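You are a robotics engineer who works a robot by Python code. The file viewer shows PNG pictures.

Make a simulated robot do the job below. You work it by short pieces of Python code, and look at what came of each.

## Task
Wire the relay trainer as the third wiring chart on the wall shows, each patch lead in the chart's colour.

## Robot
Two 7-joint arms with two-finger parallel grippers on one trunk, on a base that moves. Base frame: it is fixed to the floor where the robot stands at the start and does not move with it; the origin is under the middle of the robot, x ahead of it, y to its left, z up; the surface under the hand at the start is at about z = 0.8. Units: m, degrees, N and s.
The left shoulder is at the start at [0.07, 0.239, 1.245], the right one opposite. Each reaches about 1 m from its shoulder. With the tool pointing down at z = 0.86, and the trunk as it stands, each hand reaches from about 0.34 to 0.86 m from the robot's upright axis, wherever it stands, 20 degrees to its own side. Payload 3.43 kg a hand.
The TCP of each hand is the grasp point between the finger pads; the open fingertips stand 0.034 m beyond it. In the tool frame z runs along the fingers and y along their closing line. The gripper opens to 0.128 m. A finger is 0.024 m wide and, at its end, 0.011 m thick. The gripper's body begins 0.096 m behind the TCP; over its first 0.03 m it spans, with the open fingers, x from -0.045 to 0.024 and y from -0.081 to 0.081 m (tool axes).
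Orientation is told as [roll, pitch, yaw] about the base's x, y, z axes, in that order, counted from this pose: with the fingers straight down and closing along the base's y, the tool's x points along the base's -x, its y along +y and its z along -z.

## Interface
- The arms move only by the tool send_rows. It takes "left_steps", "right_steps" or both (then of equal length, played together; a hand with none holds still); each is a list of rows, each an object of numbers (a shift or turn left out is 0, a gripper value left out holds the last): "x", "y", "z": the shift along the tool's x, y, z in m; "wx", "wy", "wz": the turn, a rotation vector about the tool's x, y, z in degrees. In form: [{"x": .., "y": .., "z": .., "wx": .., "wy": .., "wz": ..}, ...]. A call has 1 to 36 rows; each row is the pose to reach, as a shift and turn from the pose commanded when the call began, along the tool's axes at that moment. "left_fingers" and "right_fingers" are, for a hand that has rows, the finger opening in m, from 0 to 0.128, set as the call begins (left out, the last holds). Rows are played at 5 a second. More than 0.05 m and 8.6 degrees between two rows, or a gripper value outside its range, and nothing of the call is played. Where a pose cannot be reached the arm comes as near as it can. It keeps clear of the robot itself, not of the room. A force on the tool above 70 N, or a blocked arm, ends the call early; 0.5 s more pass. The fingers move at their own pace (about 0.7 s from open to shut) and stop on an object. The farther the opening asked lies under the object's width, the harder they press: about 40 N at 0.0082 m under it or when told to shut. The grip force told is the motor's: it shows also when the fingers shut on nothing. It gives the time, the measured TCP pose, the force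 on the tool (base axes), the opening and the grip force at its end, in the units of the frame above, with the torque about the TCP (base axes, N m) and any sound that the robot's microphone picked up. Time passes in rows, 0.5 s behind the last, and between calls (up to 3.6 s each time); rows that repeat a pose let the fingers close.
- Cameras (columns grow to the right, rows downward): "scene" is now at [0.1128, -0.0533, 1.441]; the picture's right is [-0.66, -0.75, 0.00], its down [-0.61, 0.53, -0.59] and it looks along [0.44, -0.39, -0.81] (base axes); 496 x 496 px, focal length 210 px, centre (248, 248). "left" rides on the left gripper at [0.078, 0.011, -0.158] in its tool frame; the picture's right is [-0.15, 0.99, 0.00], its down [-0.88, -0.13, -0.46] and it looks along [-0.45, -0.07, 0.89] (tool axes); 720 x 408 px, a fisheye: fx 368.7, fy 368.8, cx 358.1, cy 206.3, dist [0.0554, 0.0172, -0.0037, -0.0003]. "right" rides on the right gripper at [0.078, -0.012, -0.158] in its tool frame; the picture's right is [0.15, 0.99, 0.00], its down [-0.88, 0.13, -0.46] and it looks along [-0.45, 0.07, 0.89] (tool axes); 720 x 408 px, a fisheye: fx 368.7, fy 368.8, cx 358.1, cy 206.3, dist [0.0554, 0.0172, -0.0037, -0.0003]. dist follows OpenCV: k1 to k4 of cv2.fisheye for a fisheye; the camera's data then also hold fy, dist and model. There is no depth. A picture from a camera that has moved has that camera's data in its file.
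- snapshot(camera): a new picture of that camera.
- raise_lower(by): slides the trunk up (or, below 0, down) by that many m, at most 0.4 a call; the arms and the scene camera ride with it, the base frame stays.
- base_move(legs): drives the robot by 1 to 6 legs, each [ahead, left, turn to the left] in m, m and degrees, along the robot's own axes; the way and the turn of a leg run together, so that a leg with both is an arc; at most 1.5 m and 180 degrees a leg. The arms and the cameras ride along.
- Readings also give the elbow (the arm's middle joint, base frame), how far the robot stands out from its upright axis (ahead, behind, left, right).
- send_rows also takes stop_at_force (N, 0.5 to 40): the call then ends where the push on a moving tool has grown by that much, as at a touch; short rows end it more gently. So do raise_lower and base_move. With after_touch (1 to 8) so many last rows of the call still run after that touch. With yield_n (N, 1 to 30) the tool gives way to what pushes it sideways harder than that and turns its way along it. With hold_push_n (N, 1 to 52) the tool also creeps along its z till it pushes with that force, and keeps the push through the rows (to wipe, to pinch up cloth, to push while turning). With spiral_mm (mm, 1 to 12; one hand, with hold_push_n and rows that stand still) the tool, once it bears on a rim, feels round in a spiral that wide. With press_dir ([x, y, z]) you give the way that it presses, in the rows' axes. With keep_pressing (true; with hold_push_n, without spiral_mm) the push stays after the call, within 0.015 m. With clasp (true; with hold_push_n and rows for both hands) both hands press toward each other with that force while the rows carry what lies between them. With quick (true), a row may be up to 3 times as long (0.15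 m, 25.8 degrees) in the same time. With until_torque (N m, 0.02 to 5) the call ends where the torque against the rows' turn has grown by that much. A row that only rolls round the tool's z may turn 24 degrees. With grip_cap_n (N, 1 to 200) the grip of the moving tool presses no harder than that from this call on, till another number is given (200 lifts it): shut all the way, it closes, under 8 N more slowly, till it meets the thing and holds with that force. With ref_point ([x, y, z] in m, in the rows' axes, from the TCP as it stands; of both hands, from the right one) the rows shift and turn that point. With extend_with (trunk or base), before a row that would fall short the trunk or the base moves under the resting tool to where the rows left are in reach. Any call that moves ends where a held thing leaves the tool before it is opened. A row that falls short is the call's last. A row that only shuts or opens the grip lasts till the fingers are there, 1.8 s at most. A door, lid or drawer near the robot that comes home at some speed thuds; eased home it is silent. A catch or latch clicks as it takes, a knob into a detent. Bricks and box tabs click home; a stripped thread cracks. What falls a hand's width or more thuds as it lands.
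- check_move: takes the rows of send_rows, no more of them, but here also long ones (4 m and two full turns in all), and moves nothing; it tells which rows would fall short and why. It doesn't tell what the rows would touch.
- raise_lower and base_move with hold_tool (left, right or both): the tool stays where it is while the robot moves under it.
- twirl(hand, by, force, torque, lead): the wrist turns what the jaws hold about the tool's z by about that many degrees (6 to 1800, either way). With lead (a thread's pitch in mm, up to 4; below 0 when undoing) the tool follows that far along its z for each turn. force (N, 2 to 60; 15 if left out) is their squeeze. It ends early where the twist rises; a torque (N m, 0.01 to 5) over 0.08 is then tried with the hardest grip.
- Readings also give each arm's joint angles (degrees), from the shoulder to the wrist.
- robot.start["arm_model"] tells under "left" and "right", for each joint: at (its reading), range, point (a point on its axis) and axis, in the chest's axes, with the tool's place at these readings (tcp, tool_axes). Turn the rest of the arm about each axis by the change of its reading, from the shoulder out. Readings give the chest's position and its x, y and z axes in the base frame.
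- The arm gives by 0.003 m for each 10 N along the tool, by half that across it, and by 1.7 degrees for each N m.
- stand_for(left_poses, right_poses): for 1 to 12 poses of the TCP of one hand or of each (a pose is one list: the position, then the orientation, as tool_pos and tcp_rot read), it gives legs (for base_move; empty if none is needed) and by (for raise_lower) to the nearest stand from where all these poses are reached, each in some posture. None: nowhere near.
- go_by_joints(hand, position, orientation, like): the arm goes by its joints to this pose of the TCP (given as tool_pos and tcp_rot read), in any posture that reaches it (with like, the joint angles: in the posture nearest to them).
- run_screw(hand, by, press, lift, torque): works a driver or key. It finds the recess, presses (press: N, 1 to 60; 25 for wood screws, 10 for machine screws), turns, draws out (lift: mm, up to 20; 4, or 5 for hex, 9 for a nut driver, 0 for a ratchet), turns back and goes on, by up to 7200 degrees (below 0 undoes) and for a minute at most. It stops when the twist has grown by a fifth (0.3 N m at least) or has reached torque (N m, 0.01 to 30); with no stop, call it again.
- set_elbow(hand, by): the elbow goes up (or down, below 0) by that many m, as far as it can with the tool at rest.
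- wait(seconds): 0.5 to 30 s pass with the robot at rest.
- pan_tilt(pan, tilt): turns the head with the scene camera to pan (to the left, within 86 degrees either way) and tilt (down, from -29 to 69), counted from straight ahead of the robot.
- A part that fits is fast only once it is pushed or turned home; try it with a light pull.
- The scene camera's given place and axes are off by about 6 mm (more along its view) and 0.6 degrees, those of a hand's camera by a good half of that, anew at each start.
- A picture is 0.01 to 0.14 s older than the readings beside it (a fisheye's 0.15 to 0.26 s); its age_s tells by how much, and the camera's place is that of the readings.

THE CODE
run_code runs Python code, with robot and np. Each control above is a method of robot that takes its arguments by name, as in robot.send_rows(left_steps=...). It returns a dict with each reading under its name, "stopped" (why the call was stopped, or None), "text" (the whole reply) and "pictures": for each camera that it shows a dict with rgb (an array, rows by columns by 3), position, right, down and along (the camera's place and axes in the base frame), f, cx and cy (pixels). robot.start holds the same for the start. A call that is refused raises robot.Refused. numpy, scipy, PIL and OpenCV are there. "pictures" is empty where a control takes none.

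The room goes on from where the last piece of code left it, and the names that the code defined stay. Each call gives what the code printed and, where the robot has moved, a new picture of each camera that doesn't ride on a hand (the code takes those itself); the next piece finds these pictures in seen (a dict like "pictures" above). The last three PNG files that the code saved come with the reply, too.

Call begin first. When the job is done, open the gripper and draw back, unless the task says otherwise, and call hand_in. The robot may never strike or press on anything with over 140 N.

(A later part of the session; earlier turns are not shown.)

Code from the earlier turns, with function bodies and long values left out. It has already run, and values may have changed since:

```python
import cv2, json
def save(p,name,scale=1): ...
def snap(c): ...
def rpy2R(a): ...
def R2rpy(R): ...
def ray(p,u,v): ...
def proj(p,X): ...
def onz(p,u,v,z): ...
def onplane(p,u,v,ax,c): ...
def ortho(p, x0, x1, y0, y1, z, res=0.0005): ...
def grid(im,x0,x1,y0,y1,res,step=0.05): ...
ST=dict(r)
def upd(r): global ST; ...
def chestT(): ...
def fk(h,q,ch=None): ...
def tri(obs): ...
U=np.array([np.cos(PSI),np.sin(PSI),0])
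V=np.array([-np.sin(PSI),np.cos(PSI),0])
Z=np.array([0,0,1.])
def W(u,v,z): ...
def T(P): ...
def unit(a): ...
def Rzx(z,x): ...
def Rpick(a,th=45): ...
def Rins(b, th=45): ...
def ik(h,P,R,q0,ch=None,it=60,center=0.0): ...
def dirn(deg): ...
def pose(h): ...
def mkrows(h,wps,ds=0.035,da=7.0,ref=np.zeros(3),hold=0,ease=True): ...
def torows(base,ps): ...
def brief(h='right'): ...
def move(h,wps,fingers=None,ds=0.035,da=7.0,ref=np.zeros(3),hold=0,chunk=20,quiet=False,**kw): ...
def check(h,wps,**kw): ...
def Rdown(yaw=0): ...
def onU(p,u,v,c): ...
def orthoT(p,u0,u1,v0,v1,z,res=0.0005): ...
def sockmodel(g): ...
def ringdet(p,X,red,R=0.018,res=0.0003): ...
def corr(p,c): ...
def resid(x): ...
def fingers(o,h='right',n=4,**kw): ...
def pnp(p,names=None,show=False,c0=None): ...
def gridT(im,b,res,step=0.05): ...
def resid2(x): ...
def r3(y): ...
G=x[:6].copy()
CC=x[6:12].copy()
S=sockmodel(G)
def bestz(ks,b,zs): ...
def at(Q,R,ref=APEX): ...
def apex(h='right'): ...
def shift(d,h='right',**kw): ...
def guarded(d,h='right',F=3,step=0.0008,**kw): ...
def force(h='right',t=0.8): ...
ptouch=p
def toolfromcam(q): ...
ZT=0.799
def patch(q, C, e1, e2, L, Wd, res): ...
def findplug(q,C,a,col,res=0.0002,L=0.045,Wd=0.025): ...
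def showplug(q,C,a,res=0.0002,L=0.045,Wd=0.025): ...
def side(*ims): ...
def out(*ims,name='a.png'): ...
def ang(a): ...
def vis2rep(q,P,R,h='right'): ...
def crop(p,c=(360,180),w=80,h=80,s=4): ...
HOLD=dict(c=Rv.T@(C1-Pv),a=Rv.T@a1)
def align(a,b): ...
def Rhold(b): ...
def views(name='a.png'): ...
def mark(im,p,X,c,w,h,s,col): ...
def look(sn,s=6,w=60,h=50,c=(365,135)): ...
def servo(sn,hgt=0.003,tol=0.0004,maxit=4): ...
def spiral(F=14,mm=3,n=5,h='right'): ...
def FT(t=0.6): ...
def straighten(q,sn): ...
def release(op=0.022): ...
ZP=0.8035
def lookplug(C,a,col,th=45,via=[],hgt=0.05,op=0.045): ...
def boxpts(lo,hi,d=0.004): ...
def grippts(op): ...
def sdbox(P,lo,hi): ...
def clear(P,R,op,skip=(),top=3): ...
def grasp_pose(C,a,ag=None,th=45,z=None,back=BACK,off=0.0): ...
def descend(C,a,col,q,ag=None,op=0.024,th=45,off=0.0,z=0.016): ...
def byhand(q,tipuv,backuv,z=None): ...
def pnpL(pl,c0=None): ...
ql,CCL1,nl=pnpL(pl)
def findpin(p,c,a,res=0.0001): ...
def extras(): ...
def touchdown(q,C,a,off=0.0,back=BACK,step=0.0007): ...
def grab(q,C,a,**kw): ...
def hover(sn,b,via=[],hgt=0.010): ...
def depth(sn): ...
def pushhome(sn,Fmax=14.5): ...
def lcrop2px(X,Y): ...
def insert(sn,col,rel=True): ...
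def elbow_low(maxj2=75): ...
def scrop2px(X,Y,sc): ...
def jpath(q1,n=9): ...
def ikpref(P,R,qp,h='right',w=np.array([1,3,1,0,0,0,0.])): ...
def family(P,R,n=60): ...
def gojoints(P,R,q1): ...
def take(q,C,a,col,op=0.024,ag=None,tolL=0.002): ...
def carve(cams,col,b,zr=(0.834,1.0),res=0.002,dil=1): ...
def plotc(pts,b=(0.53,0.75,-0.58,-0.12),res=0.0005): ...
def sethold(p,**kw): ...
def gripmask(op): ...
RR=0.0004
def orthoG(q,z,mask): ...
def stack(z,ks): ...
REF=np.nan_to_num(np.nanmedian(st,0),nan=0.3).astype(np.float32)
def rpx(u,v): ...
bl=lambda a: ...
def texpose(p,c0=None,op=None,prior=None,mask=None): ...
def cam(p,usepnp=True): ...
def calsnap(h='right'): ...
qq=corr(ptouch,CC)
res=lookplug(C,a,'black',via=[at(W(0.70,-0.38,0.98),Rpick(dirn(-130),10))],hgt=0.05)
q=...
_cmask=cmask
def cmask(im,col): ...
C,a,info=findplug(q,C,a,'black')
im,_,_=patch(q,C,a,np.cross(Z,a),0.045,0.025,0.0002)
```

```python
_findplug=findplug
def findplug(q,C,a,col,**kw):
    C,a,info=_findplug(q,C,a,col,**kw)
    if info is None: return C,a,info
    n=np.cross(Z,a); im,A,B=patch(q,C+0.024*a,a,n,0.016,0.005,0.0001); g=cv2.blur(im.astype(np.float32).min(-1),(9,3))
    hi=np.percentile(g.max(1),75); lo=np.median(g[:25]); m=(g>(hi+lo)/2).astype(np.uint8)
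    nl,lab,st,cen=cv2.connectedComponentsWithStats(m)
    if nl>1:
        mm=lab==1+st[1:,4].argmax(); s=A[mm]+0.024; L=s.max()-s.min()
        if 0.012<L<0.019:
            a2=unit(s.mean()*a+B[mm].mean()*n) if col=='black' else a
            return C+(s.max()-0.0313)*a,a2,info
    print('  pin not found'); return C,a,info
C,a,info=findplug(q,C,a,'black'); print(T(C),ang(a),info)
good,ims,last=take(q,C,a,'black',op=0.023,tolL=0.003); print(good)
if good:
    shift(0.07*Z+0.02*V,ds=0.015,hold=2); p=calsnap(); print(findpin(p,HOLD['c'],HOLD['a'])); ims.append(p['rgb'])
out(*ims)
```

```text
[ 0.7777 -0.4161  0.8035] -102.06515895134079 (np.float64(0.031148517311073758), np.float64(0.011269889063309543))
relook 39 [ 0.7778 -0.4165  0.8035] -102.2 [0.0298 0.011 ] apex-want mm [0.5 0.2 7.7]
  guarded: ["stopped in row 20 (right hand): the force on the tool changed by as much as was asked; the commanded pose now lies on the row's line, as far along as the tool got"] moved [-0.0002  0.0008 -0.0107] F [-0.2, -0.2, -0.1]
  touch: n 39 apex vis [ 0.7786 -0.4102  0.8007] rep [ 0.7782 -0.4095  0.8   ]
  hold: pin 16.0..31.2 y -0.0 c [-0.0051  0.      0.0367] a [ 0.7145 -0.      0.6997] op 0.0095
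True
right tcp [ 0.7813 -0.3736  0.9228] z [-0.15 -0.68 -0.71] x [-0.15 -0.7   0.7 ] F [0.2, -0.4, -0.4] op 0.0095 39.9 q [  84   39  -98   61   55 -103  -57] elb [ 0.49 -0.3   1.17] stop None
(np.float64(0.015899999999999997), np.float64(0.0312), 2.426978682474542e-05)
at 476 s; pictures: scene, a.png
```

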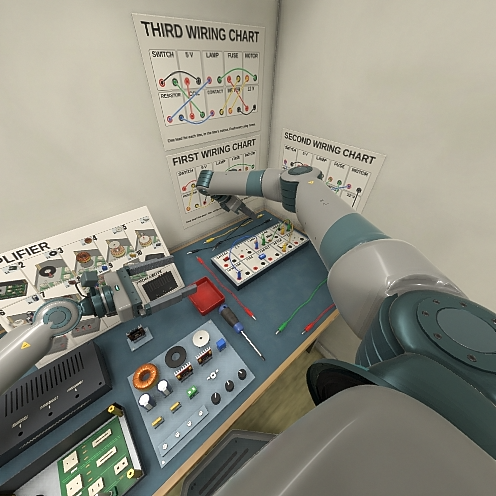

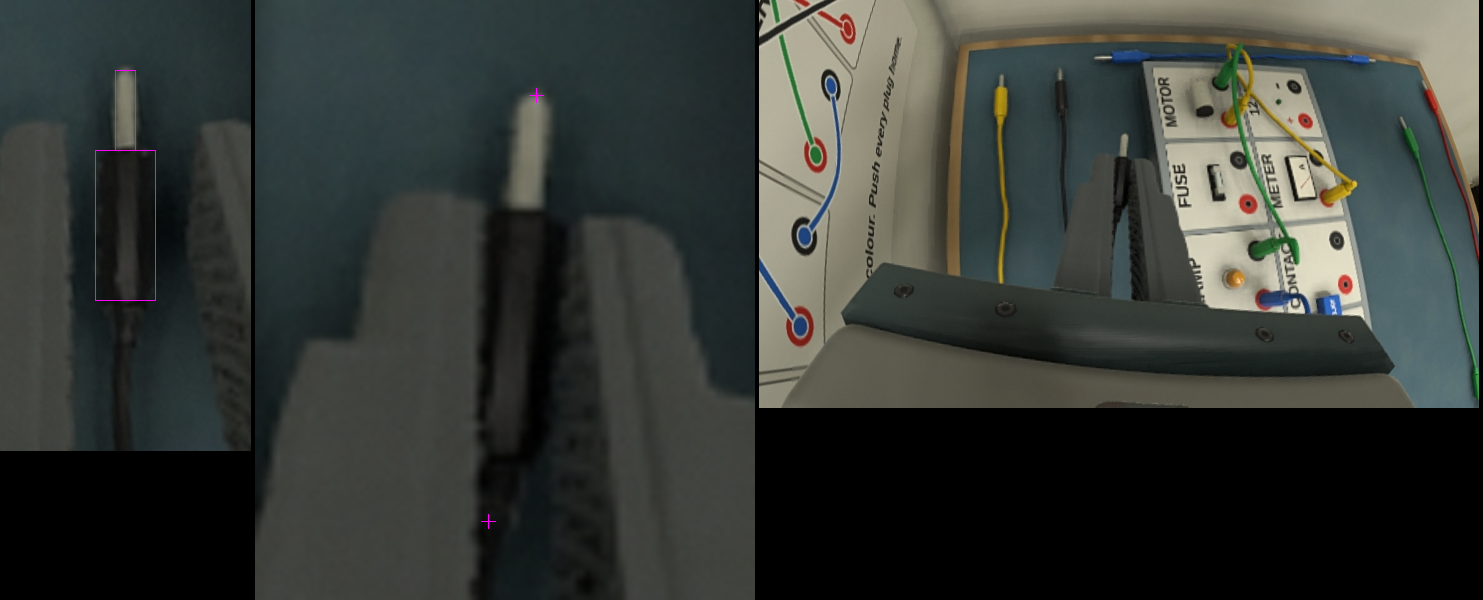

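```python
ts=[at(W(0.78,-0.33,0.95),Rpick(dirn(-125),15),HOLD['c']),at(W(0.79,-0.26,1.03),Rhold(dirn(0)),HOLD['tip']),at(W(0.77,-0.25,1.17),Rhold(dirn(0)),HOLD['tip'])]
c=check('right',ts,ref=HOLD['c']); print(c)
if c=='every row is in reach': move('right',ts,ds=0.014,da=5,ref=HOLD['c'],hold=3)
p,pl,sc=views()
```

```text
every row is in reach
right tcp [ 0.7409 -0.2506  1.222 ] z [ 0.71 -0.   -0.7 ] x [-0.7   0.   -0.71] F [0.0, 0.8, -0.3] op 0.0095 39.5 q [ 87  66 -57 110  69 -84  39] elb [ 0.34 -0.44  1.22] stop None
at 485 s; pictures: scene, a.png
```

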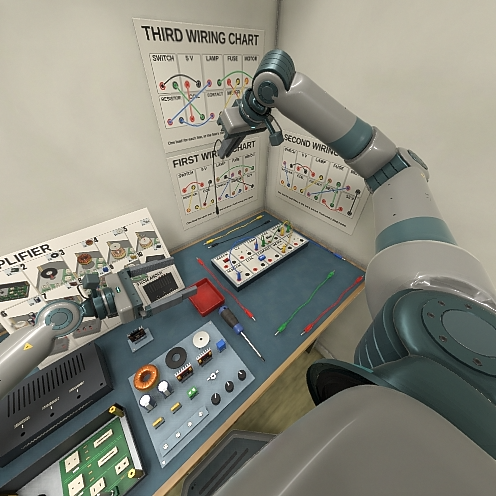

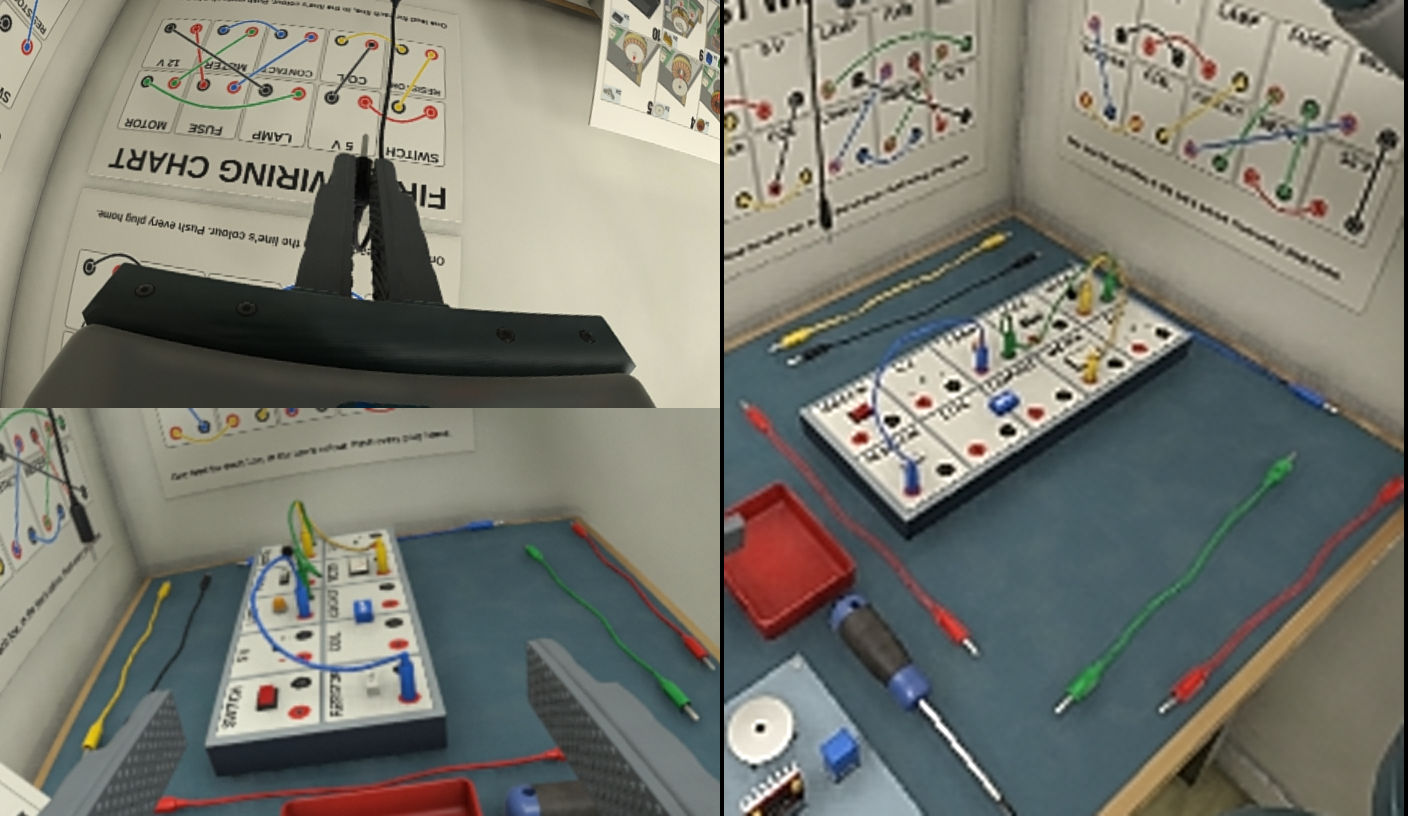

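```python
ql,cl,nl=pnpL(pl,CCL1)
def scam(sc):
    c=np.zeros(6)
    best=None
    # coarse fit on the print of the panel
    def cost(c):
        g,m=orthoG(corr(sc,c),G[2],np.ones((496,496),np.uint8)); return g
    g=cv2.GaussianBlur(cost(c),(0,0),3); Rr=cv2.GaussianBlur(REF,(0,0),5)
    r=cv2.matchTemplate(np.pad(g,40,mode='edge'),Rr,cv2.TM_CCOEFF_NORMED); j,i=np.unravel_index(r.argmax(),r.shape)
    q=dict(sc); q['position']=np.array(sc['position'])+W((j-40)*RR,(i-40)*RR,0); return q,r.max(),(j-40,i-40)
qs,rr,sh=scam(sc); print(rr,sh)
pts={c:carve([qs,ql],c,(0.55,0.74,-0.56,-0.12),dil=0,res=0.0015,zr=(0.838,0.95)) for c in ('blue',)}
out(plotc(pts),name='c.png')
upd(robot.base_move(legs=[[-0.06,0,0]],hold_tool='left')); print(extras())
upd(robot.raise_lower(by=0.13,hold_tool='both')); print(extras(),T(ST['chest position'])); brief(); brief('left')
```

```text
0.8061775 (np.int64(-10), np.int64(0))
[]
[] [0.0192 0.1824 1.3425]
right tcp [ 0.6805 -0.2504  1.2221] z [ 0.71  0.   -0.7 ] x [-0.7   0.   -0.71] F [0.5, 0.0, -0.7] op 0.0095 40.0 q [ 73  71 -62 116  59 -70  46] elb [ 0.25 -0.45  1.31] stop None
left tcp [0.6183 0.0394 0.9693] z [-0.   -0.98 -0.21] x [ 0.   -0.21  0.98] F [-0.1, 0.5, -1.2] op 0.1279 0.0 q [ 42  16 -61  78 -64  42 -76] elb [0.38 0.51 1.04] stop None
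at 490 s; pictures: scene, c.png
```

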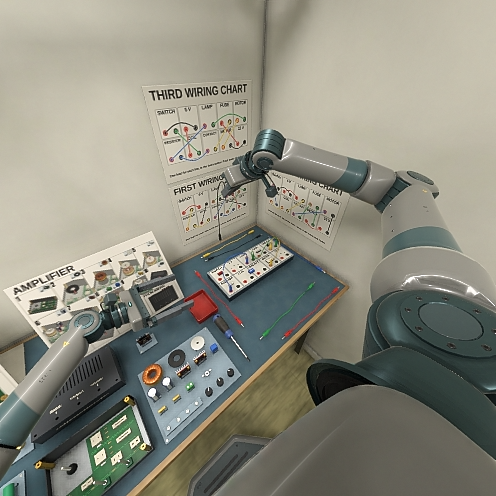

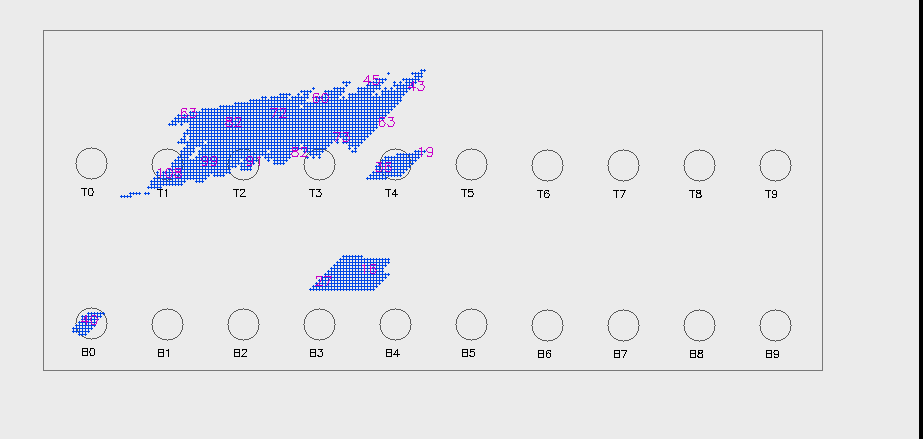

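```python
sn='T3'; gam=dirn(180); tipB=S[sn]+(0.2+0.054+0.008)*gam
R=Rhold(dirn(30)); A0=np.r_[tipB[:2],0]-W(0.028,0.03,0)
ts=[at(W(0.52,-0.30,1.16),Rhold(dirn(20)),HOLD['tip']),at(W(0.45,-0.31,1.10),R,HOLD['tip']),at(A0+1.035*Z,R,HOLD['tip'])]
c=check('right',ts,ref=HOLD['c']); print(c)
if c=='every row is in reach': move('right',ts,ds=0.014,da=5,ref=HOLD['c'],hold=6)
p,pl,sc=views()
```

```text
every row is in reach
right tcp [ 0.3529 -0.3232  1.0875] z [ 0.62  0.36 -0.7 ] x [-0.61 -0.35 -0.72] F [0.7, 0.1, 0.4] op 0.0095 40.1 q [ 72 121 -99 132 112 -24 -43] elb [-0.1  -0.44  1.4 ] stop None
at 499 s; pictures: scene, a.png
```

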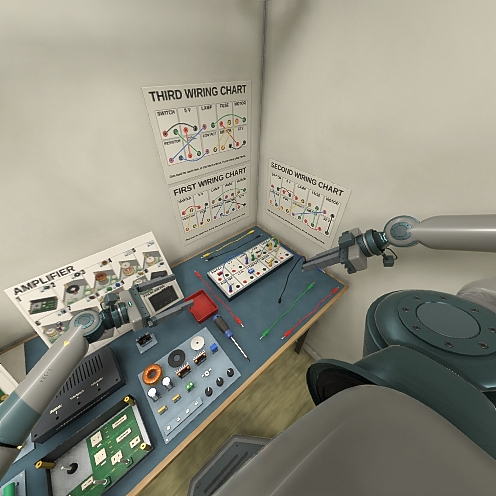

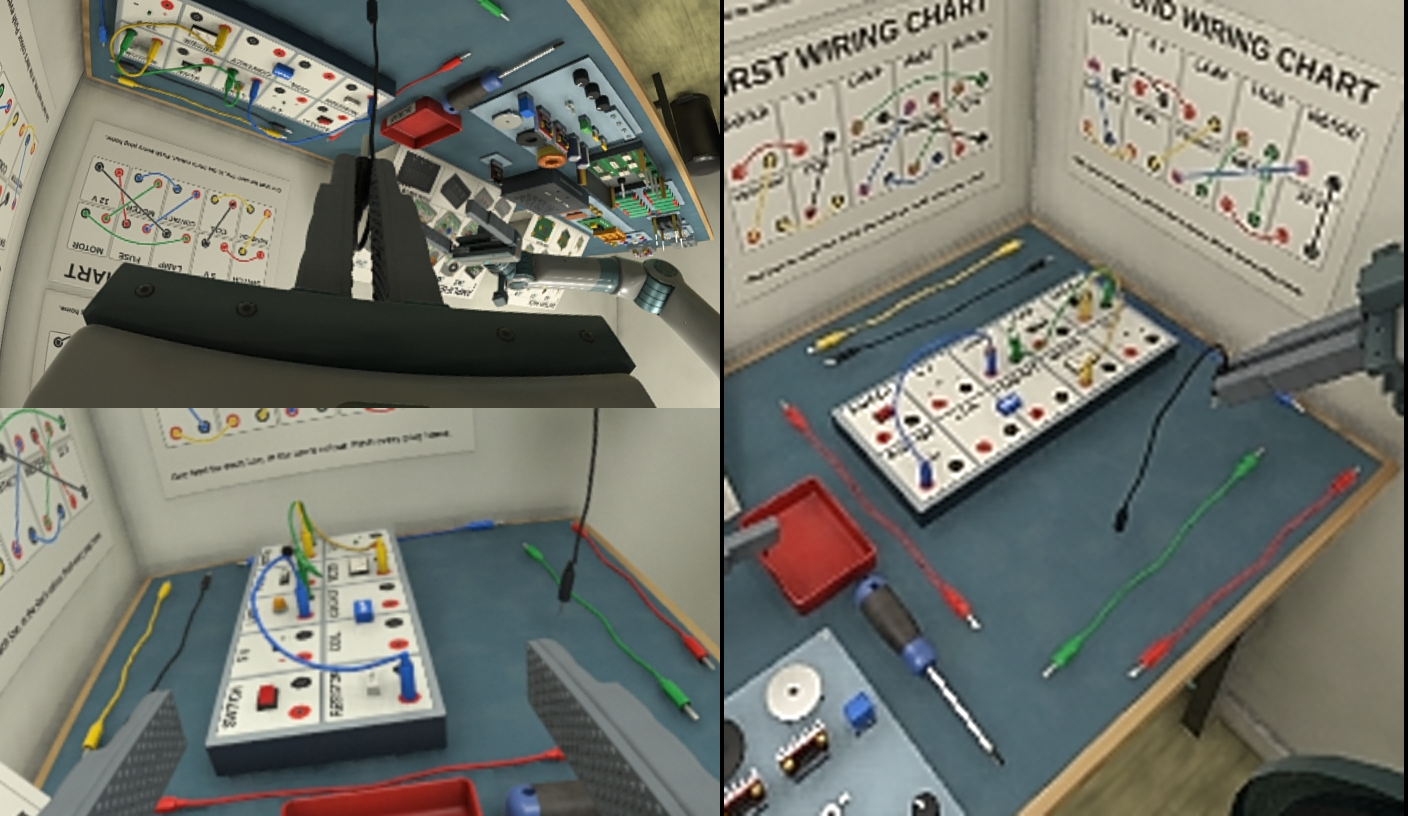

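```python
def hangtip(pl,sc,luv,suv):
    ql,_,nl=pnpL(pl,CCL1); qs,_,_=scam(sc)
    X,e=tri([(ql,*lcrop2px(*luv)),(qs,*scrop2px(*suv,sc))]); print('hanging tip',T(X),e); return X
def tipnow():
    P,R=pose('right'); return P+R@HOLD['tip']
def laydown(X,tipB,sn,b0,b1):
    d=unit(np.r_[(S[sn]-tipB)[:2],0]); A=tipnow()+np.r_[(tipB-X)[:2],0]; zt=A[2]-(X[2]-ZT); A[2]=0
    E=np.r_[S[sn][:2],0]-0.03*dirn(b1)
    via=[at(A+(zt+0.008)*Z,Rhold(dirn(b0)),HOLD['tip']),at(A+(zt-0.002)*Z+0.005*d,Rhold(dirn(b0)),HOLD['tip']),at(A+(zt-0.018)*Z+0.05*d,Rhold(dirn(b0)),HOLD['tip'])]
    A1=A+0.05*d
    for s,z in ((0.35,zt-0.06),(0.7,0.91)):
        via.append(at(A1+(E-A1)*s+z*Z,Rhold(dirn(b0+(b1-b0)*s)),HOLD['tip']))
    c=check('right',via,ref=HOLD['c'])
    if c!='every row is in reach': print(c); return False
    return move('right',via,ds=0.012,da=4,ref=HOLD['c'])
X=hangtip(pl,sc,(561,617),(1116,538))
if laydown(X,tipB+0.004*U,sn,30,18) and hover(sn,dirn(18)):
    q,tip,ax,im1=servo(sn,0.003,tol=0.0006)
    p,pl,sc=views(); out(im1[100:450,150:600],name='b.png')
```

```text
hanging tip [ 0.4281 -0.2852  0.8091] [array([2.6, 2.4]), array([-0. , -1.3])]
right tcp [ 0.543  -0.3056  0.9632] z [ 0.67  0.26 -0.7 ] x [-0.65 -0.26 -0.71] F [-0.5, 0.1, -0.2] op 0.0095 39.7 q [  65   88 -101  114   44  -14   34] elb [ 0.13 -0.48  1.32] stop None
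clear [(8.0, 'finger', 'T4'), (8.4, 'finger', 'relay'), (28.8, 'finger', 'lamp')]
right tcp [ 0.6388 -0.2905  0.8954] z [ 0.68  0.22 -0.7 ] x [-0.67 -0.22 -0.71] F [0.4, 0.3, -0.5] op 0.0095 39.8 q [ 60  72 -98  97  33 -14  49] elb [ 0.22 -0.45  1.26] stop None
n 50 tip-socket mm [-2.9 -2.7  8.4] axis [-0.005 -0.    -1.   ]
n 49 tip-socket mm [0.1 0.1 2.4] axis [-0.006 -0.001 -1.   ]
at 510 s; pictures: scene, a.png, b.png
```

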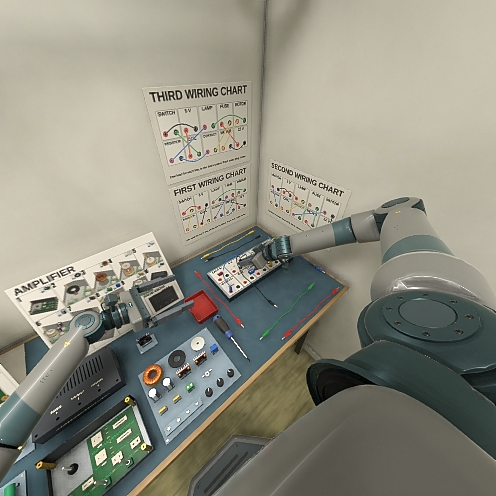

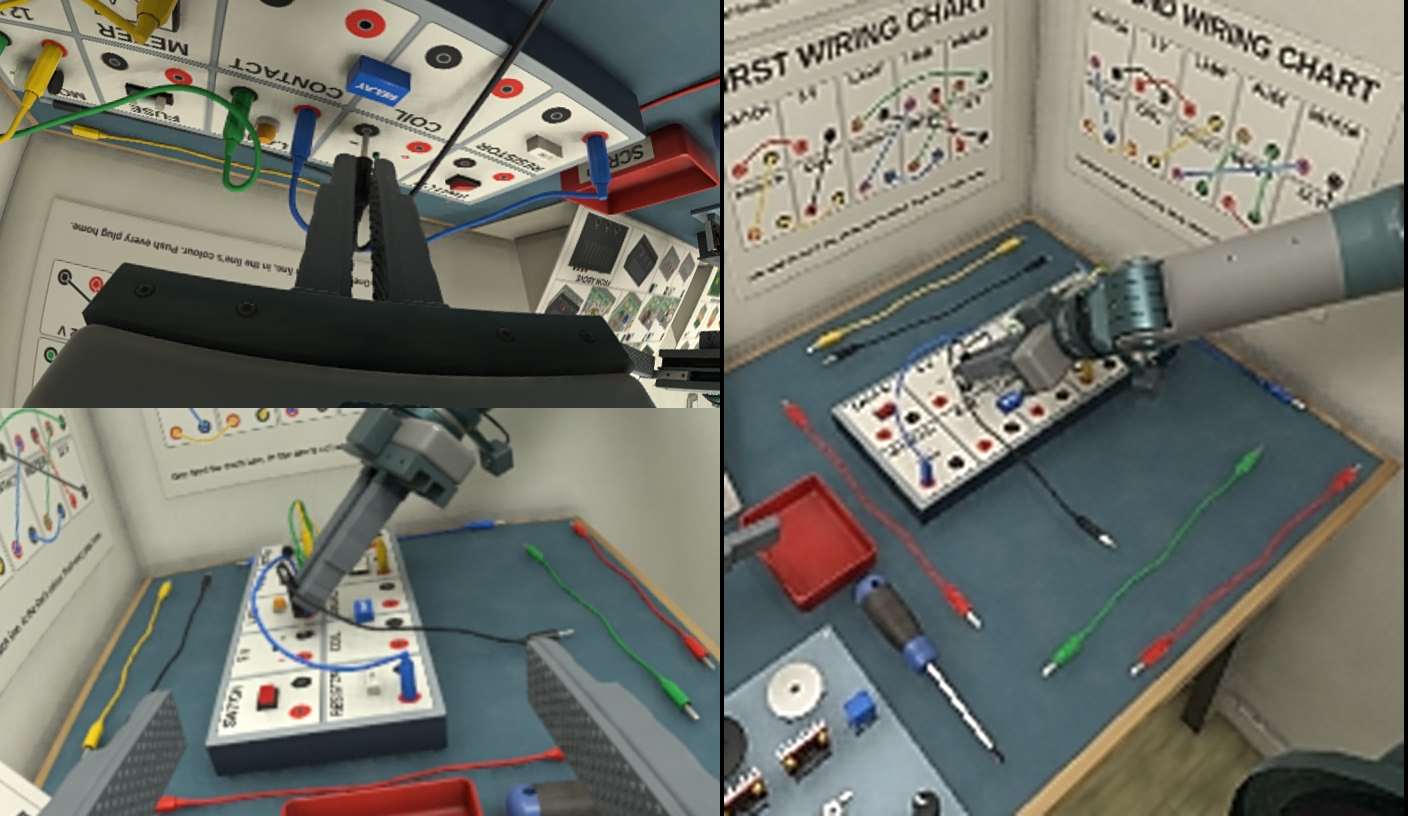

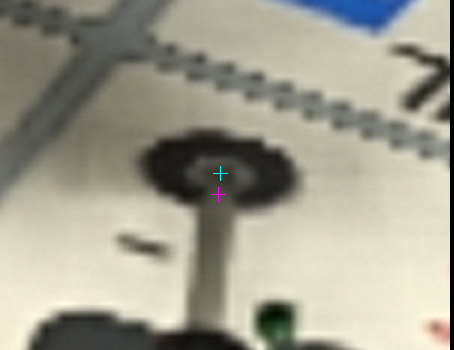

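```python
import inspect
def pushhome(sn,Fmax=14.5):
    log=[]; snapped=False; d,n,q=depth(sn)
    for i in range(22):
        st=0.003 if d[2]>-11.5 else 0.0015
        P,R=pose('right'); r=upd(robot.send_rows(right_steps=torows((P,R),[(P-st*Z*s,R) for s in (0.5,1,1)])))
        ex=extras(); f=FT(0.5); ex+=extras(); snapped|=any('snap' in e for e in ex)
        d,n,q=depth(sn); log.append('%.1f/%.0fN%s'%(d[2],f[2],'*' if ex else ''))
        if ex and not snapped: print(ex)
        if f[2]>(Fmax if snapped else Fmax+4) or np.hypot(f[0],f[1])>10: break
    print('  push:',' '.join(log),'snap',snapped,'lat',d[:2].round(1),f,'n',n)
    shift(0.001*f[2]/2.6*Z,hold=2,quiet=True); d,n,q=depth(sn); print('  unloaded',FT(0.5),d.round(1))
    return d[2],snapped,q
ok,im=insert(sn,'black'); print(ok)
if ok:
    C=np.r_[(tipB+0.038*U)[:2],ZP]; a=gam
    res=lookplug(C,a,'black',via=[at(W(0.55,-0.28,0.97),Rzx(-Z,dirn(185)))],hgt=0.06)
    if res: q,C,a,info=res; print(clear(*grasp_pose(C,a),0.024)); out(q['rgb'],showplug(q,C,a))
else: out(im)
```

```text
guarded: [] moved [ 0.0002 -0.0024 -0.0097] F [-0.7, -0.2, 3.3]
  entry [-0.4 -0.2 -8.1] n 46
  push: -10.7/6N -12.1/9N -12.5/10N -13.0/12N -16.0/9N* -17.0/10N -17.0/13N -17.0/16N snap True lat [-0.2 -0.1] [-6.6 -1.6 16.3] n 38
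  unloaded [-3.1 -1.   5.1] [ -0.2  -0.1 -17. ]
True
right tcp [ 0.4797 -0.2798  0.8954] z [-0.71 -0.   -0.71] x [-0.71  0.    0.71] F [-0.8, -1.5, -0.1] op 0.0444 0.1 q [  72   50 -106   71  104 -100   20] elb [ 0.37 -0.36  1.24] stop None
look 0 [ 0.4538 -0.2724  0.8035] -174.5 [0.0308 0.0123] out 0.625
[(13.3, 'body', 'B0'), (27.4, 'body', 'relay'), (34.8, 'body', 'trainer')]
at 533 s; pictures: scene, a.png
```

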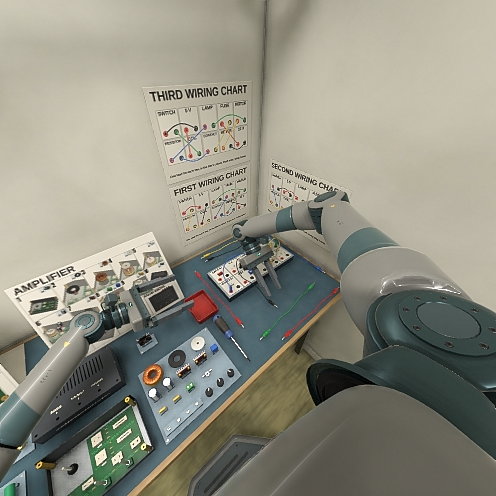

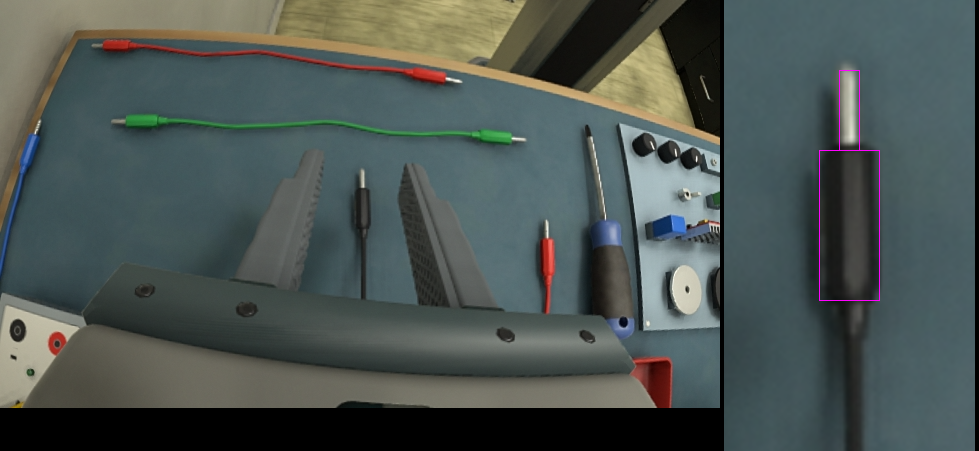

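```python
good,ims,last=take(q,C,a,'black',tolL=0.003); print(good)
if good:
    sn='T0'; b=dirn(-18); R=Rhold(b)
    ts=[at(W(0.50,-0.26,0.88),Rpick(a),HOLD['c']),at(W(0.58,-0.23,0.93),Rzx(-Z,dirn(175)),HOLD['c']),at(W(0.67,-0.19,0.92),R,HOLD['tip']),at(W(0.69,-0.16,0.90),R,HOLD['tip'])]
    c=check('right',ts,ref=HOLD['c']); print(c)
    if c=='every row is in reach': move('right',ts,ds=0.016,da=5,ref=HOLD['c'],hold=3)
    p,pl,sc=views()
out(*ims,name='b.png')
```

```text
relook 0 [ 0.4527 -0.2715  0.8035] -173.2 [0.0272 0.0109] apex-want mm [ 1.5 -1.5  6.7]
False
at 535 s; pictures: scene, b.png
```

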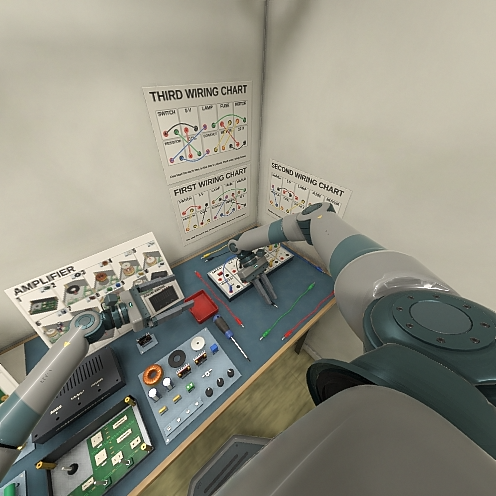

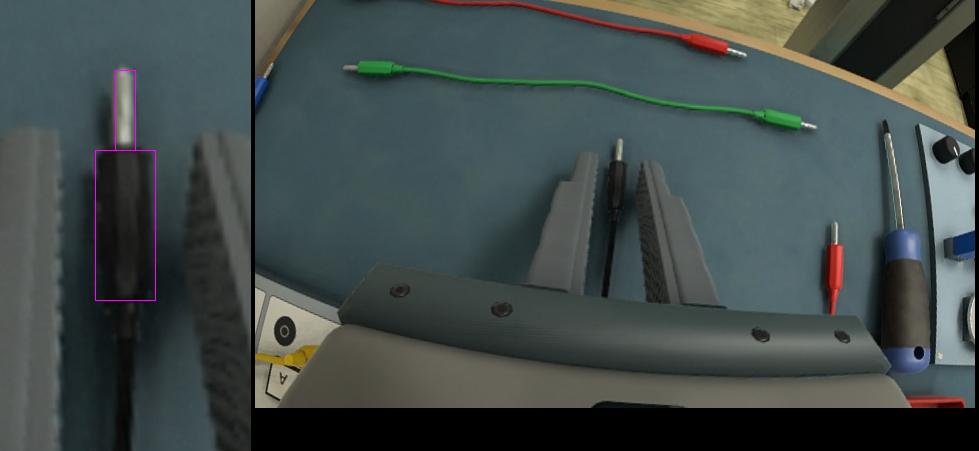

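```python
q,C,a=last
im=grab(q,C,a); good=0.0085<ST['right_opening']<0.0105
if good:
    shift(0.02*Z,ds=0.008,quiet=True)
    sn='T0'; b=dirn(-18); R=Rhold(b)
    ts=[at(W(0.50,-0.26,0.88),Rpick(a),HOLD['c']),at(W(0.58,-0.23,0.93),Rzx(-Z,dirn(175)),HOLD['c']),at(W(0.67,-0.19,0.92),R,HOLD['tip']),at(W(0.69,-0.16,0.90),R,HOLD['tip'])]
    c=check('right',ts,ref=HOLD['c']); print(c)
    if c=='every row is in reach': move('right',ts,ds=0.016,da=5,ref=HOLD['c'],hold=3)
    p,pl,sc=views()
out(im,name='b.png')
```

```text
guarded: ["stopped in row 17 (right hand): the force on the tool changed by as much as was asked; the commanded pose now lies on the row's line, as far along as the tool got"] moved [-0.0003  0.0004 -0.0102] F [-0.1, 0.4, 1.1]
  touch: n 0 apex vis [ 0.4594 -0.2714  0.801 ] rep [ 0.4592 -0.2709  0.8014]
  hold: pin 16.7..31.4 y 0.2 c [-0.005   0.      0.0369] a [ 0.7071 -0.      0.7071] op 0.0095
every row is in reach
right tcp [ 0.6616 -0.1489  0.9546] z [ 0.67 -0.22 -0.71] x [-0.67  0.21 -0.71] F [-0.6, -0.2, -0.5] op 0.0094 40.3 q [ 66  53 -96 115  18 -75  98] elb [ 0.34 -0.38  1.23] stop None
at 549 s; pictures: scene, a.png, b.png
```

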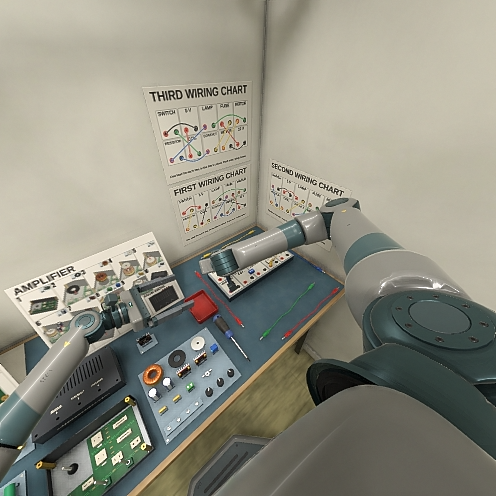

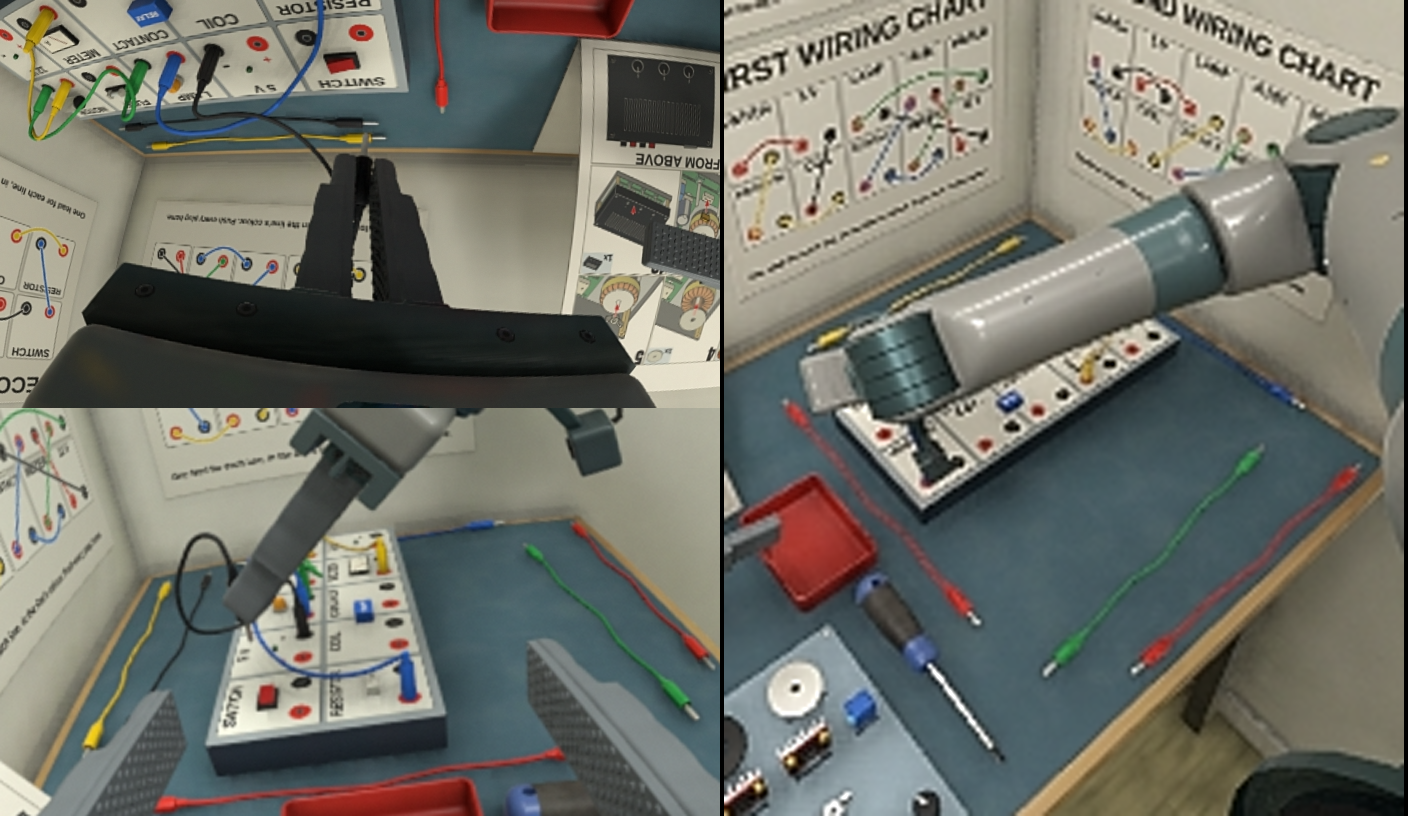

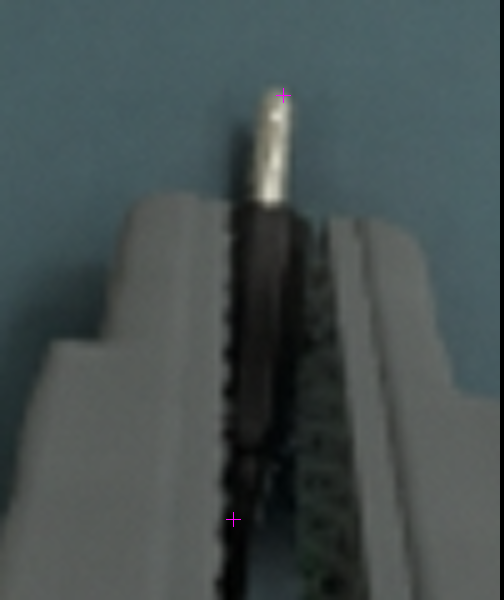

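```python
s=S[sn]; print(clear(*at(s-0.017*Z,R,HOLD['tip']),0.022,skip=('trainer',)))
move('right',[at(s+0.04*Z+0.008*V,R,HOLD['tip']),at(s+0.010*Z+0.002*V,R,HOLD['tip'])],ds=0.012,hold=3)
q,tip,ax,im1=servo(sn,0.003,tol=0.0006)
pl=calsnap('left'); out(im1,crop(pl,proj(pl,s+0.02*Z).astype(int),60,50,6))
```

```text
[(14.8, 'finger', 'resistor'), (15.7, 'finger', 'B0'), (17.4, 'finger', 'switch')]
right tcp [ 0.6399 -0.1556  0.8964] z [ 0.67 -0.22 -0.71] x [-0.67  0.21 -0.71] F [0.5, 0.4, 0.9] op 0.0094 40.4 q [  62   52 -100  113   12  -72  103] elb [ 0.33 -0.37  1.21] stop None
n 58 tip-socket mm [-2.1  1.2  7.8] axis [-0.004 -0.001 -1.   ]
n 54 tip-socket mm [-0.2 -0.6  2.9] axis [-0.004 -0.002 -1.   ]
n 55 tip-socket mm [ 0.6 -0.   2.5] axis [-0.005 -0.002 -1.   ]
n 55 tip-socket mm [0.1 0.4 3. ] axis [-0.005 -0.002 -1.   ]
at 554 s; pictures: scene, a.png
```

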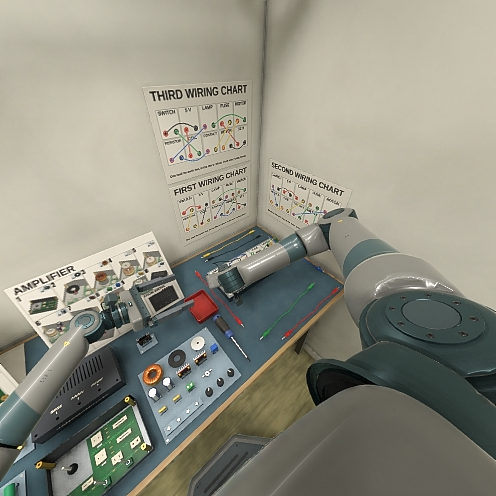

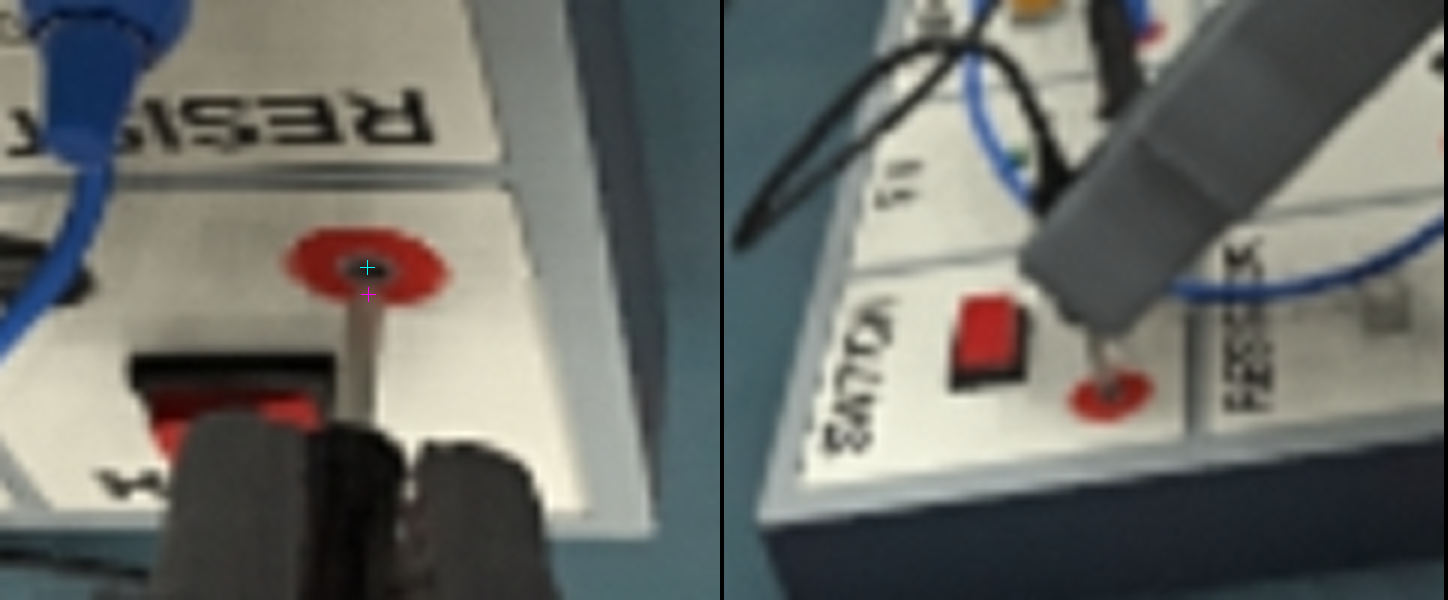

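```python
ok,im=insert(sn,'black'); print(ok)
if ok:
    p,pl,sc=views()
    C=W(0.404,-0.465,ZP); a=dirn(-87)
    res=lookplug(C,a,'green',via=[at(W(0.52,-0.25,0.96),Rins(dirn(-25),60)),at(W(0.44,-0.40,0.93),Rpick(dirn(-100),30))],hgt=0.05)
    if res:
        q,C,a,info=res; good,ims,last=take(q,C,a,'green'); print(good); out(*ims,name='b.png')
else: out(im)
```

```text
guarded: [] moved [-0.0001  0.0002 -0.012 ] F [-0.8, -0.4, 2.9]
  entry [-0.4  0.3 -6. ] n 51
  push: -10.2/4N -11.6/8N -12.1/10N -12.8/12N -16.0/9N* -16.7/10N -16.7/14N -16.8/15N snap True lat [-0.3  0.4] [-4.2 -1.3 15.4] n 45
  unloaded [-1.9 -1.3  5.3] [ -0.5   0.4 -16.7]
True
right tcp [ 0.402  -0.4289  0.8856] z [ 0.03 -0.71 -0.71] x [ 0.04 -0.71  0.71] F [0.0, 0.0, 0.4] op 0.0447 0.1 q [  68   73 -115  116   33  -91  -30] elb [ 0.22 -0.46  1.27] stop None
look 27 [ 0.4037 -0.4657  0.8035] -84.6 [0.0317 0.0121] out 0.723
relook 14 [ 0.4037 -0.4662  0.8035] -84.9 [0.0312 0.0116] apex-want mm [0.1 1.4 8. ]
  guarded: ["stopped in row 18 (right hand): the force on the tool changed by as much as was asked; the commanded pose now lies on the row's line, as far along as the tool got"] moved [-0.0014  0.0003 -0.0104] F [-1.1, -0.9, 2.6]
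  touch: n 13 apex vis [ 0.4029 -0.4608  0.8008] rep [ 0.4016 -0.4602  0.8005]
  hold: pin 15.9..30.7 y 0.1 c [-0.0055  0.      0.0364] a [ 0.7108 -0.      0.7034] op 0.0093
True
at 589 s; pictures: scene, a.png, b.png
```

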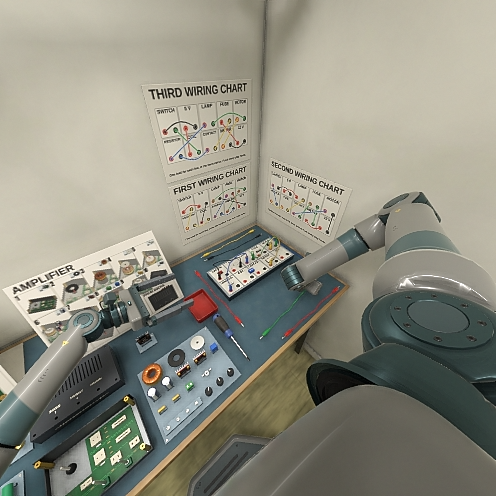

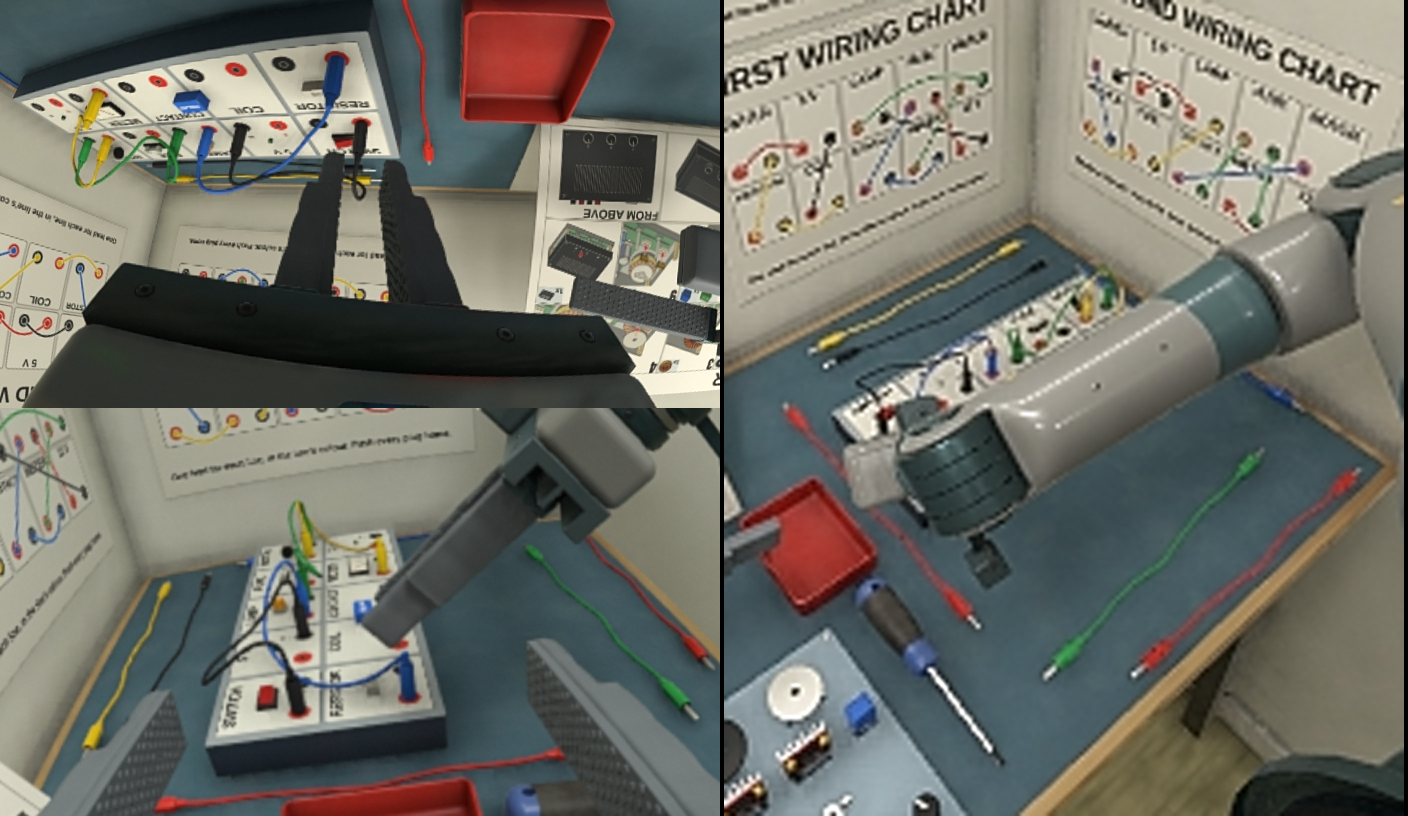

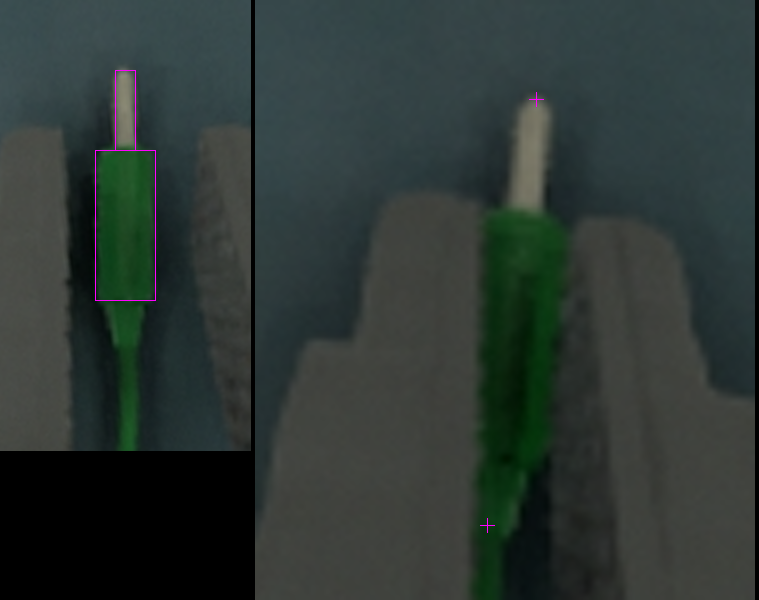

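```python
sn='T1'; b=dirn(18); R=Rhold(b); s=S[sn]
print(clear(*at(s-0.017*Z,R,HOLD['tip']),0.022,skip=('trainer',)))
ts=[at(W(0.44,-0.40,0.87),Rpick(dirn(-95)),HOLD['c']),at(W(0.52,-0.31,0.88),Rhold(dirn(5)),HOLD['tip']),at(W(0.57,-0.235,0.885),R,HOLD['tip']),at(W(0.635,-0.225,0.865),R,HOLD['tip']),at(W(0.648,-0.222,0.842),R,HOLD['tip'])]
c=check('right',ts,ref=HOLD['c']); print(c)
if c=='every row is in reach': move('right',ts,ds=0.014,da=5,ref=HOLD['c'],hold=3)
p,pl,sc=views()
```

```text
[(10.8, 'finger', 'T0'), (14.1, 'finger', 'resistor'), (18.4, 'finger', 'switch')]
every row is in reach
right tcp [ 0.6182 -0.2308  0.8957] z [ 0.68  0.22 -0.7 ] x [-0.66 -0.22 -0.72] F [0.4, 0.2, -0.2] op 0.0093 39.9 q [  64   71 -104  107   14  -23   70] elb [ 0.23 -0.45  1.26] stop None
at 600 s; pictures: scene, a.png
```

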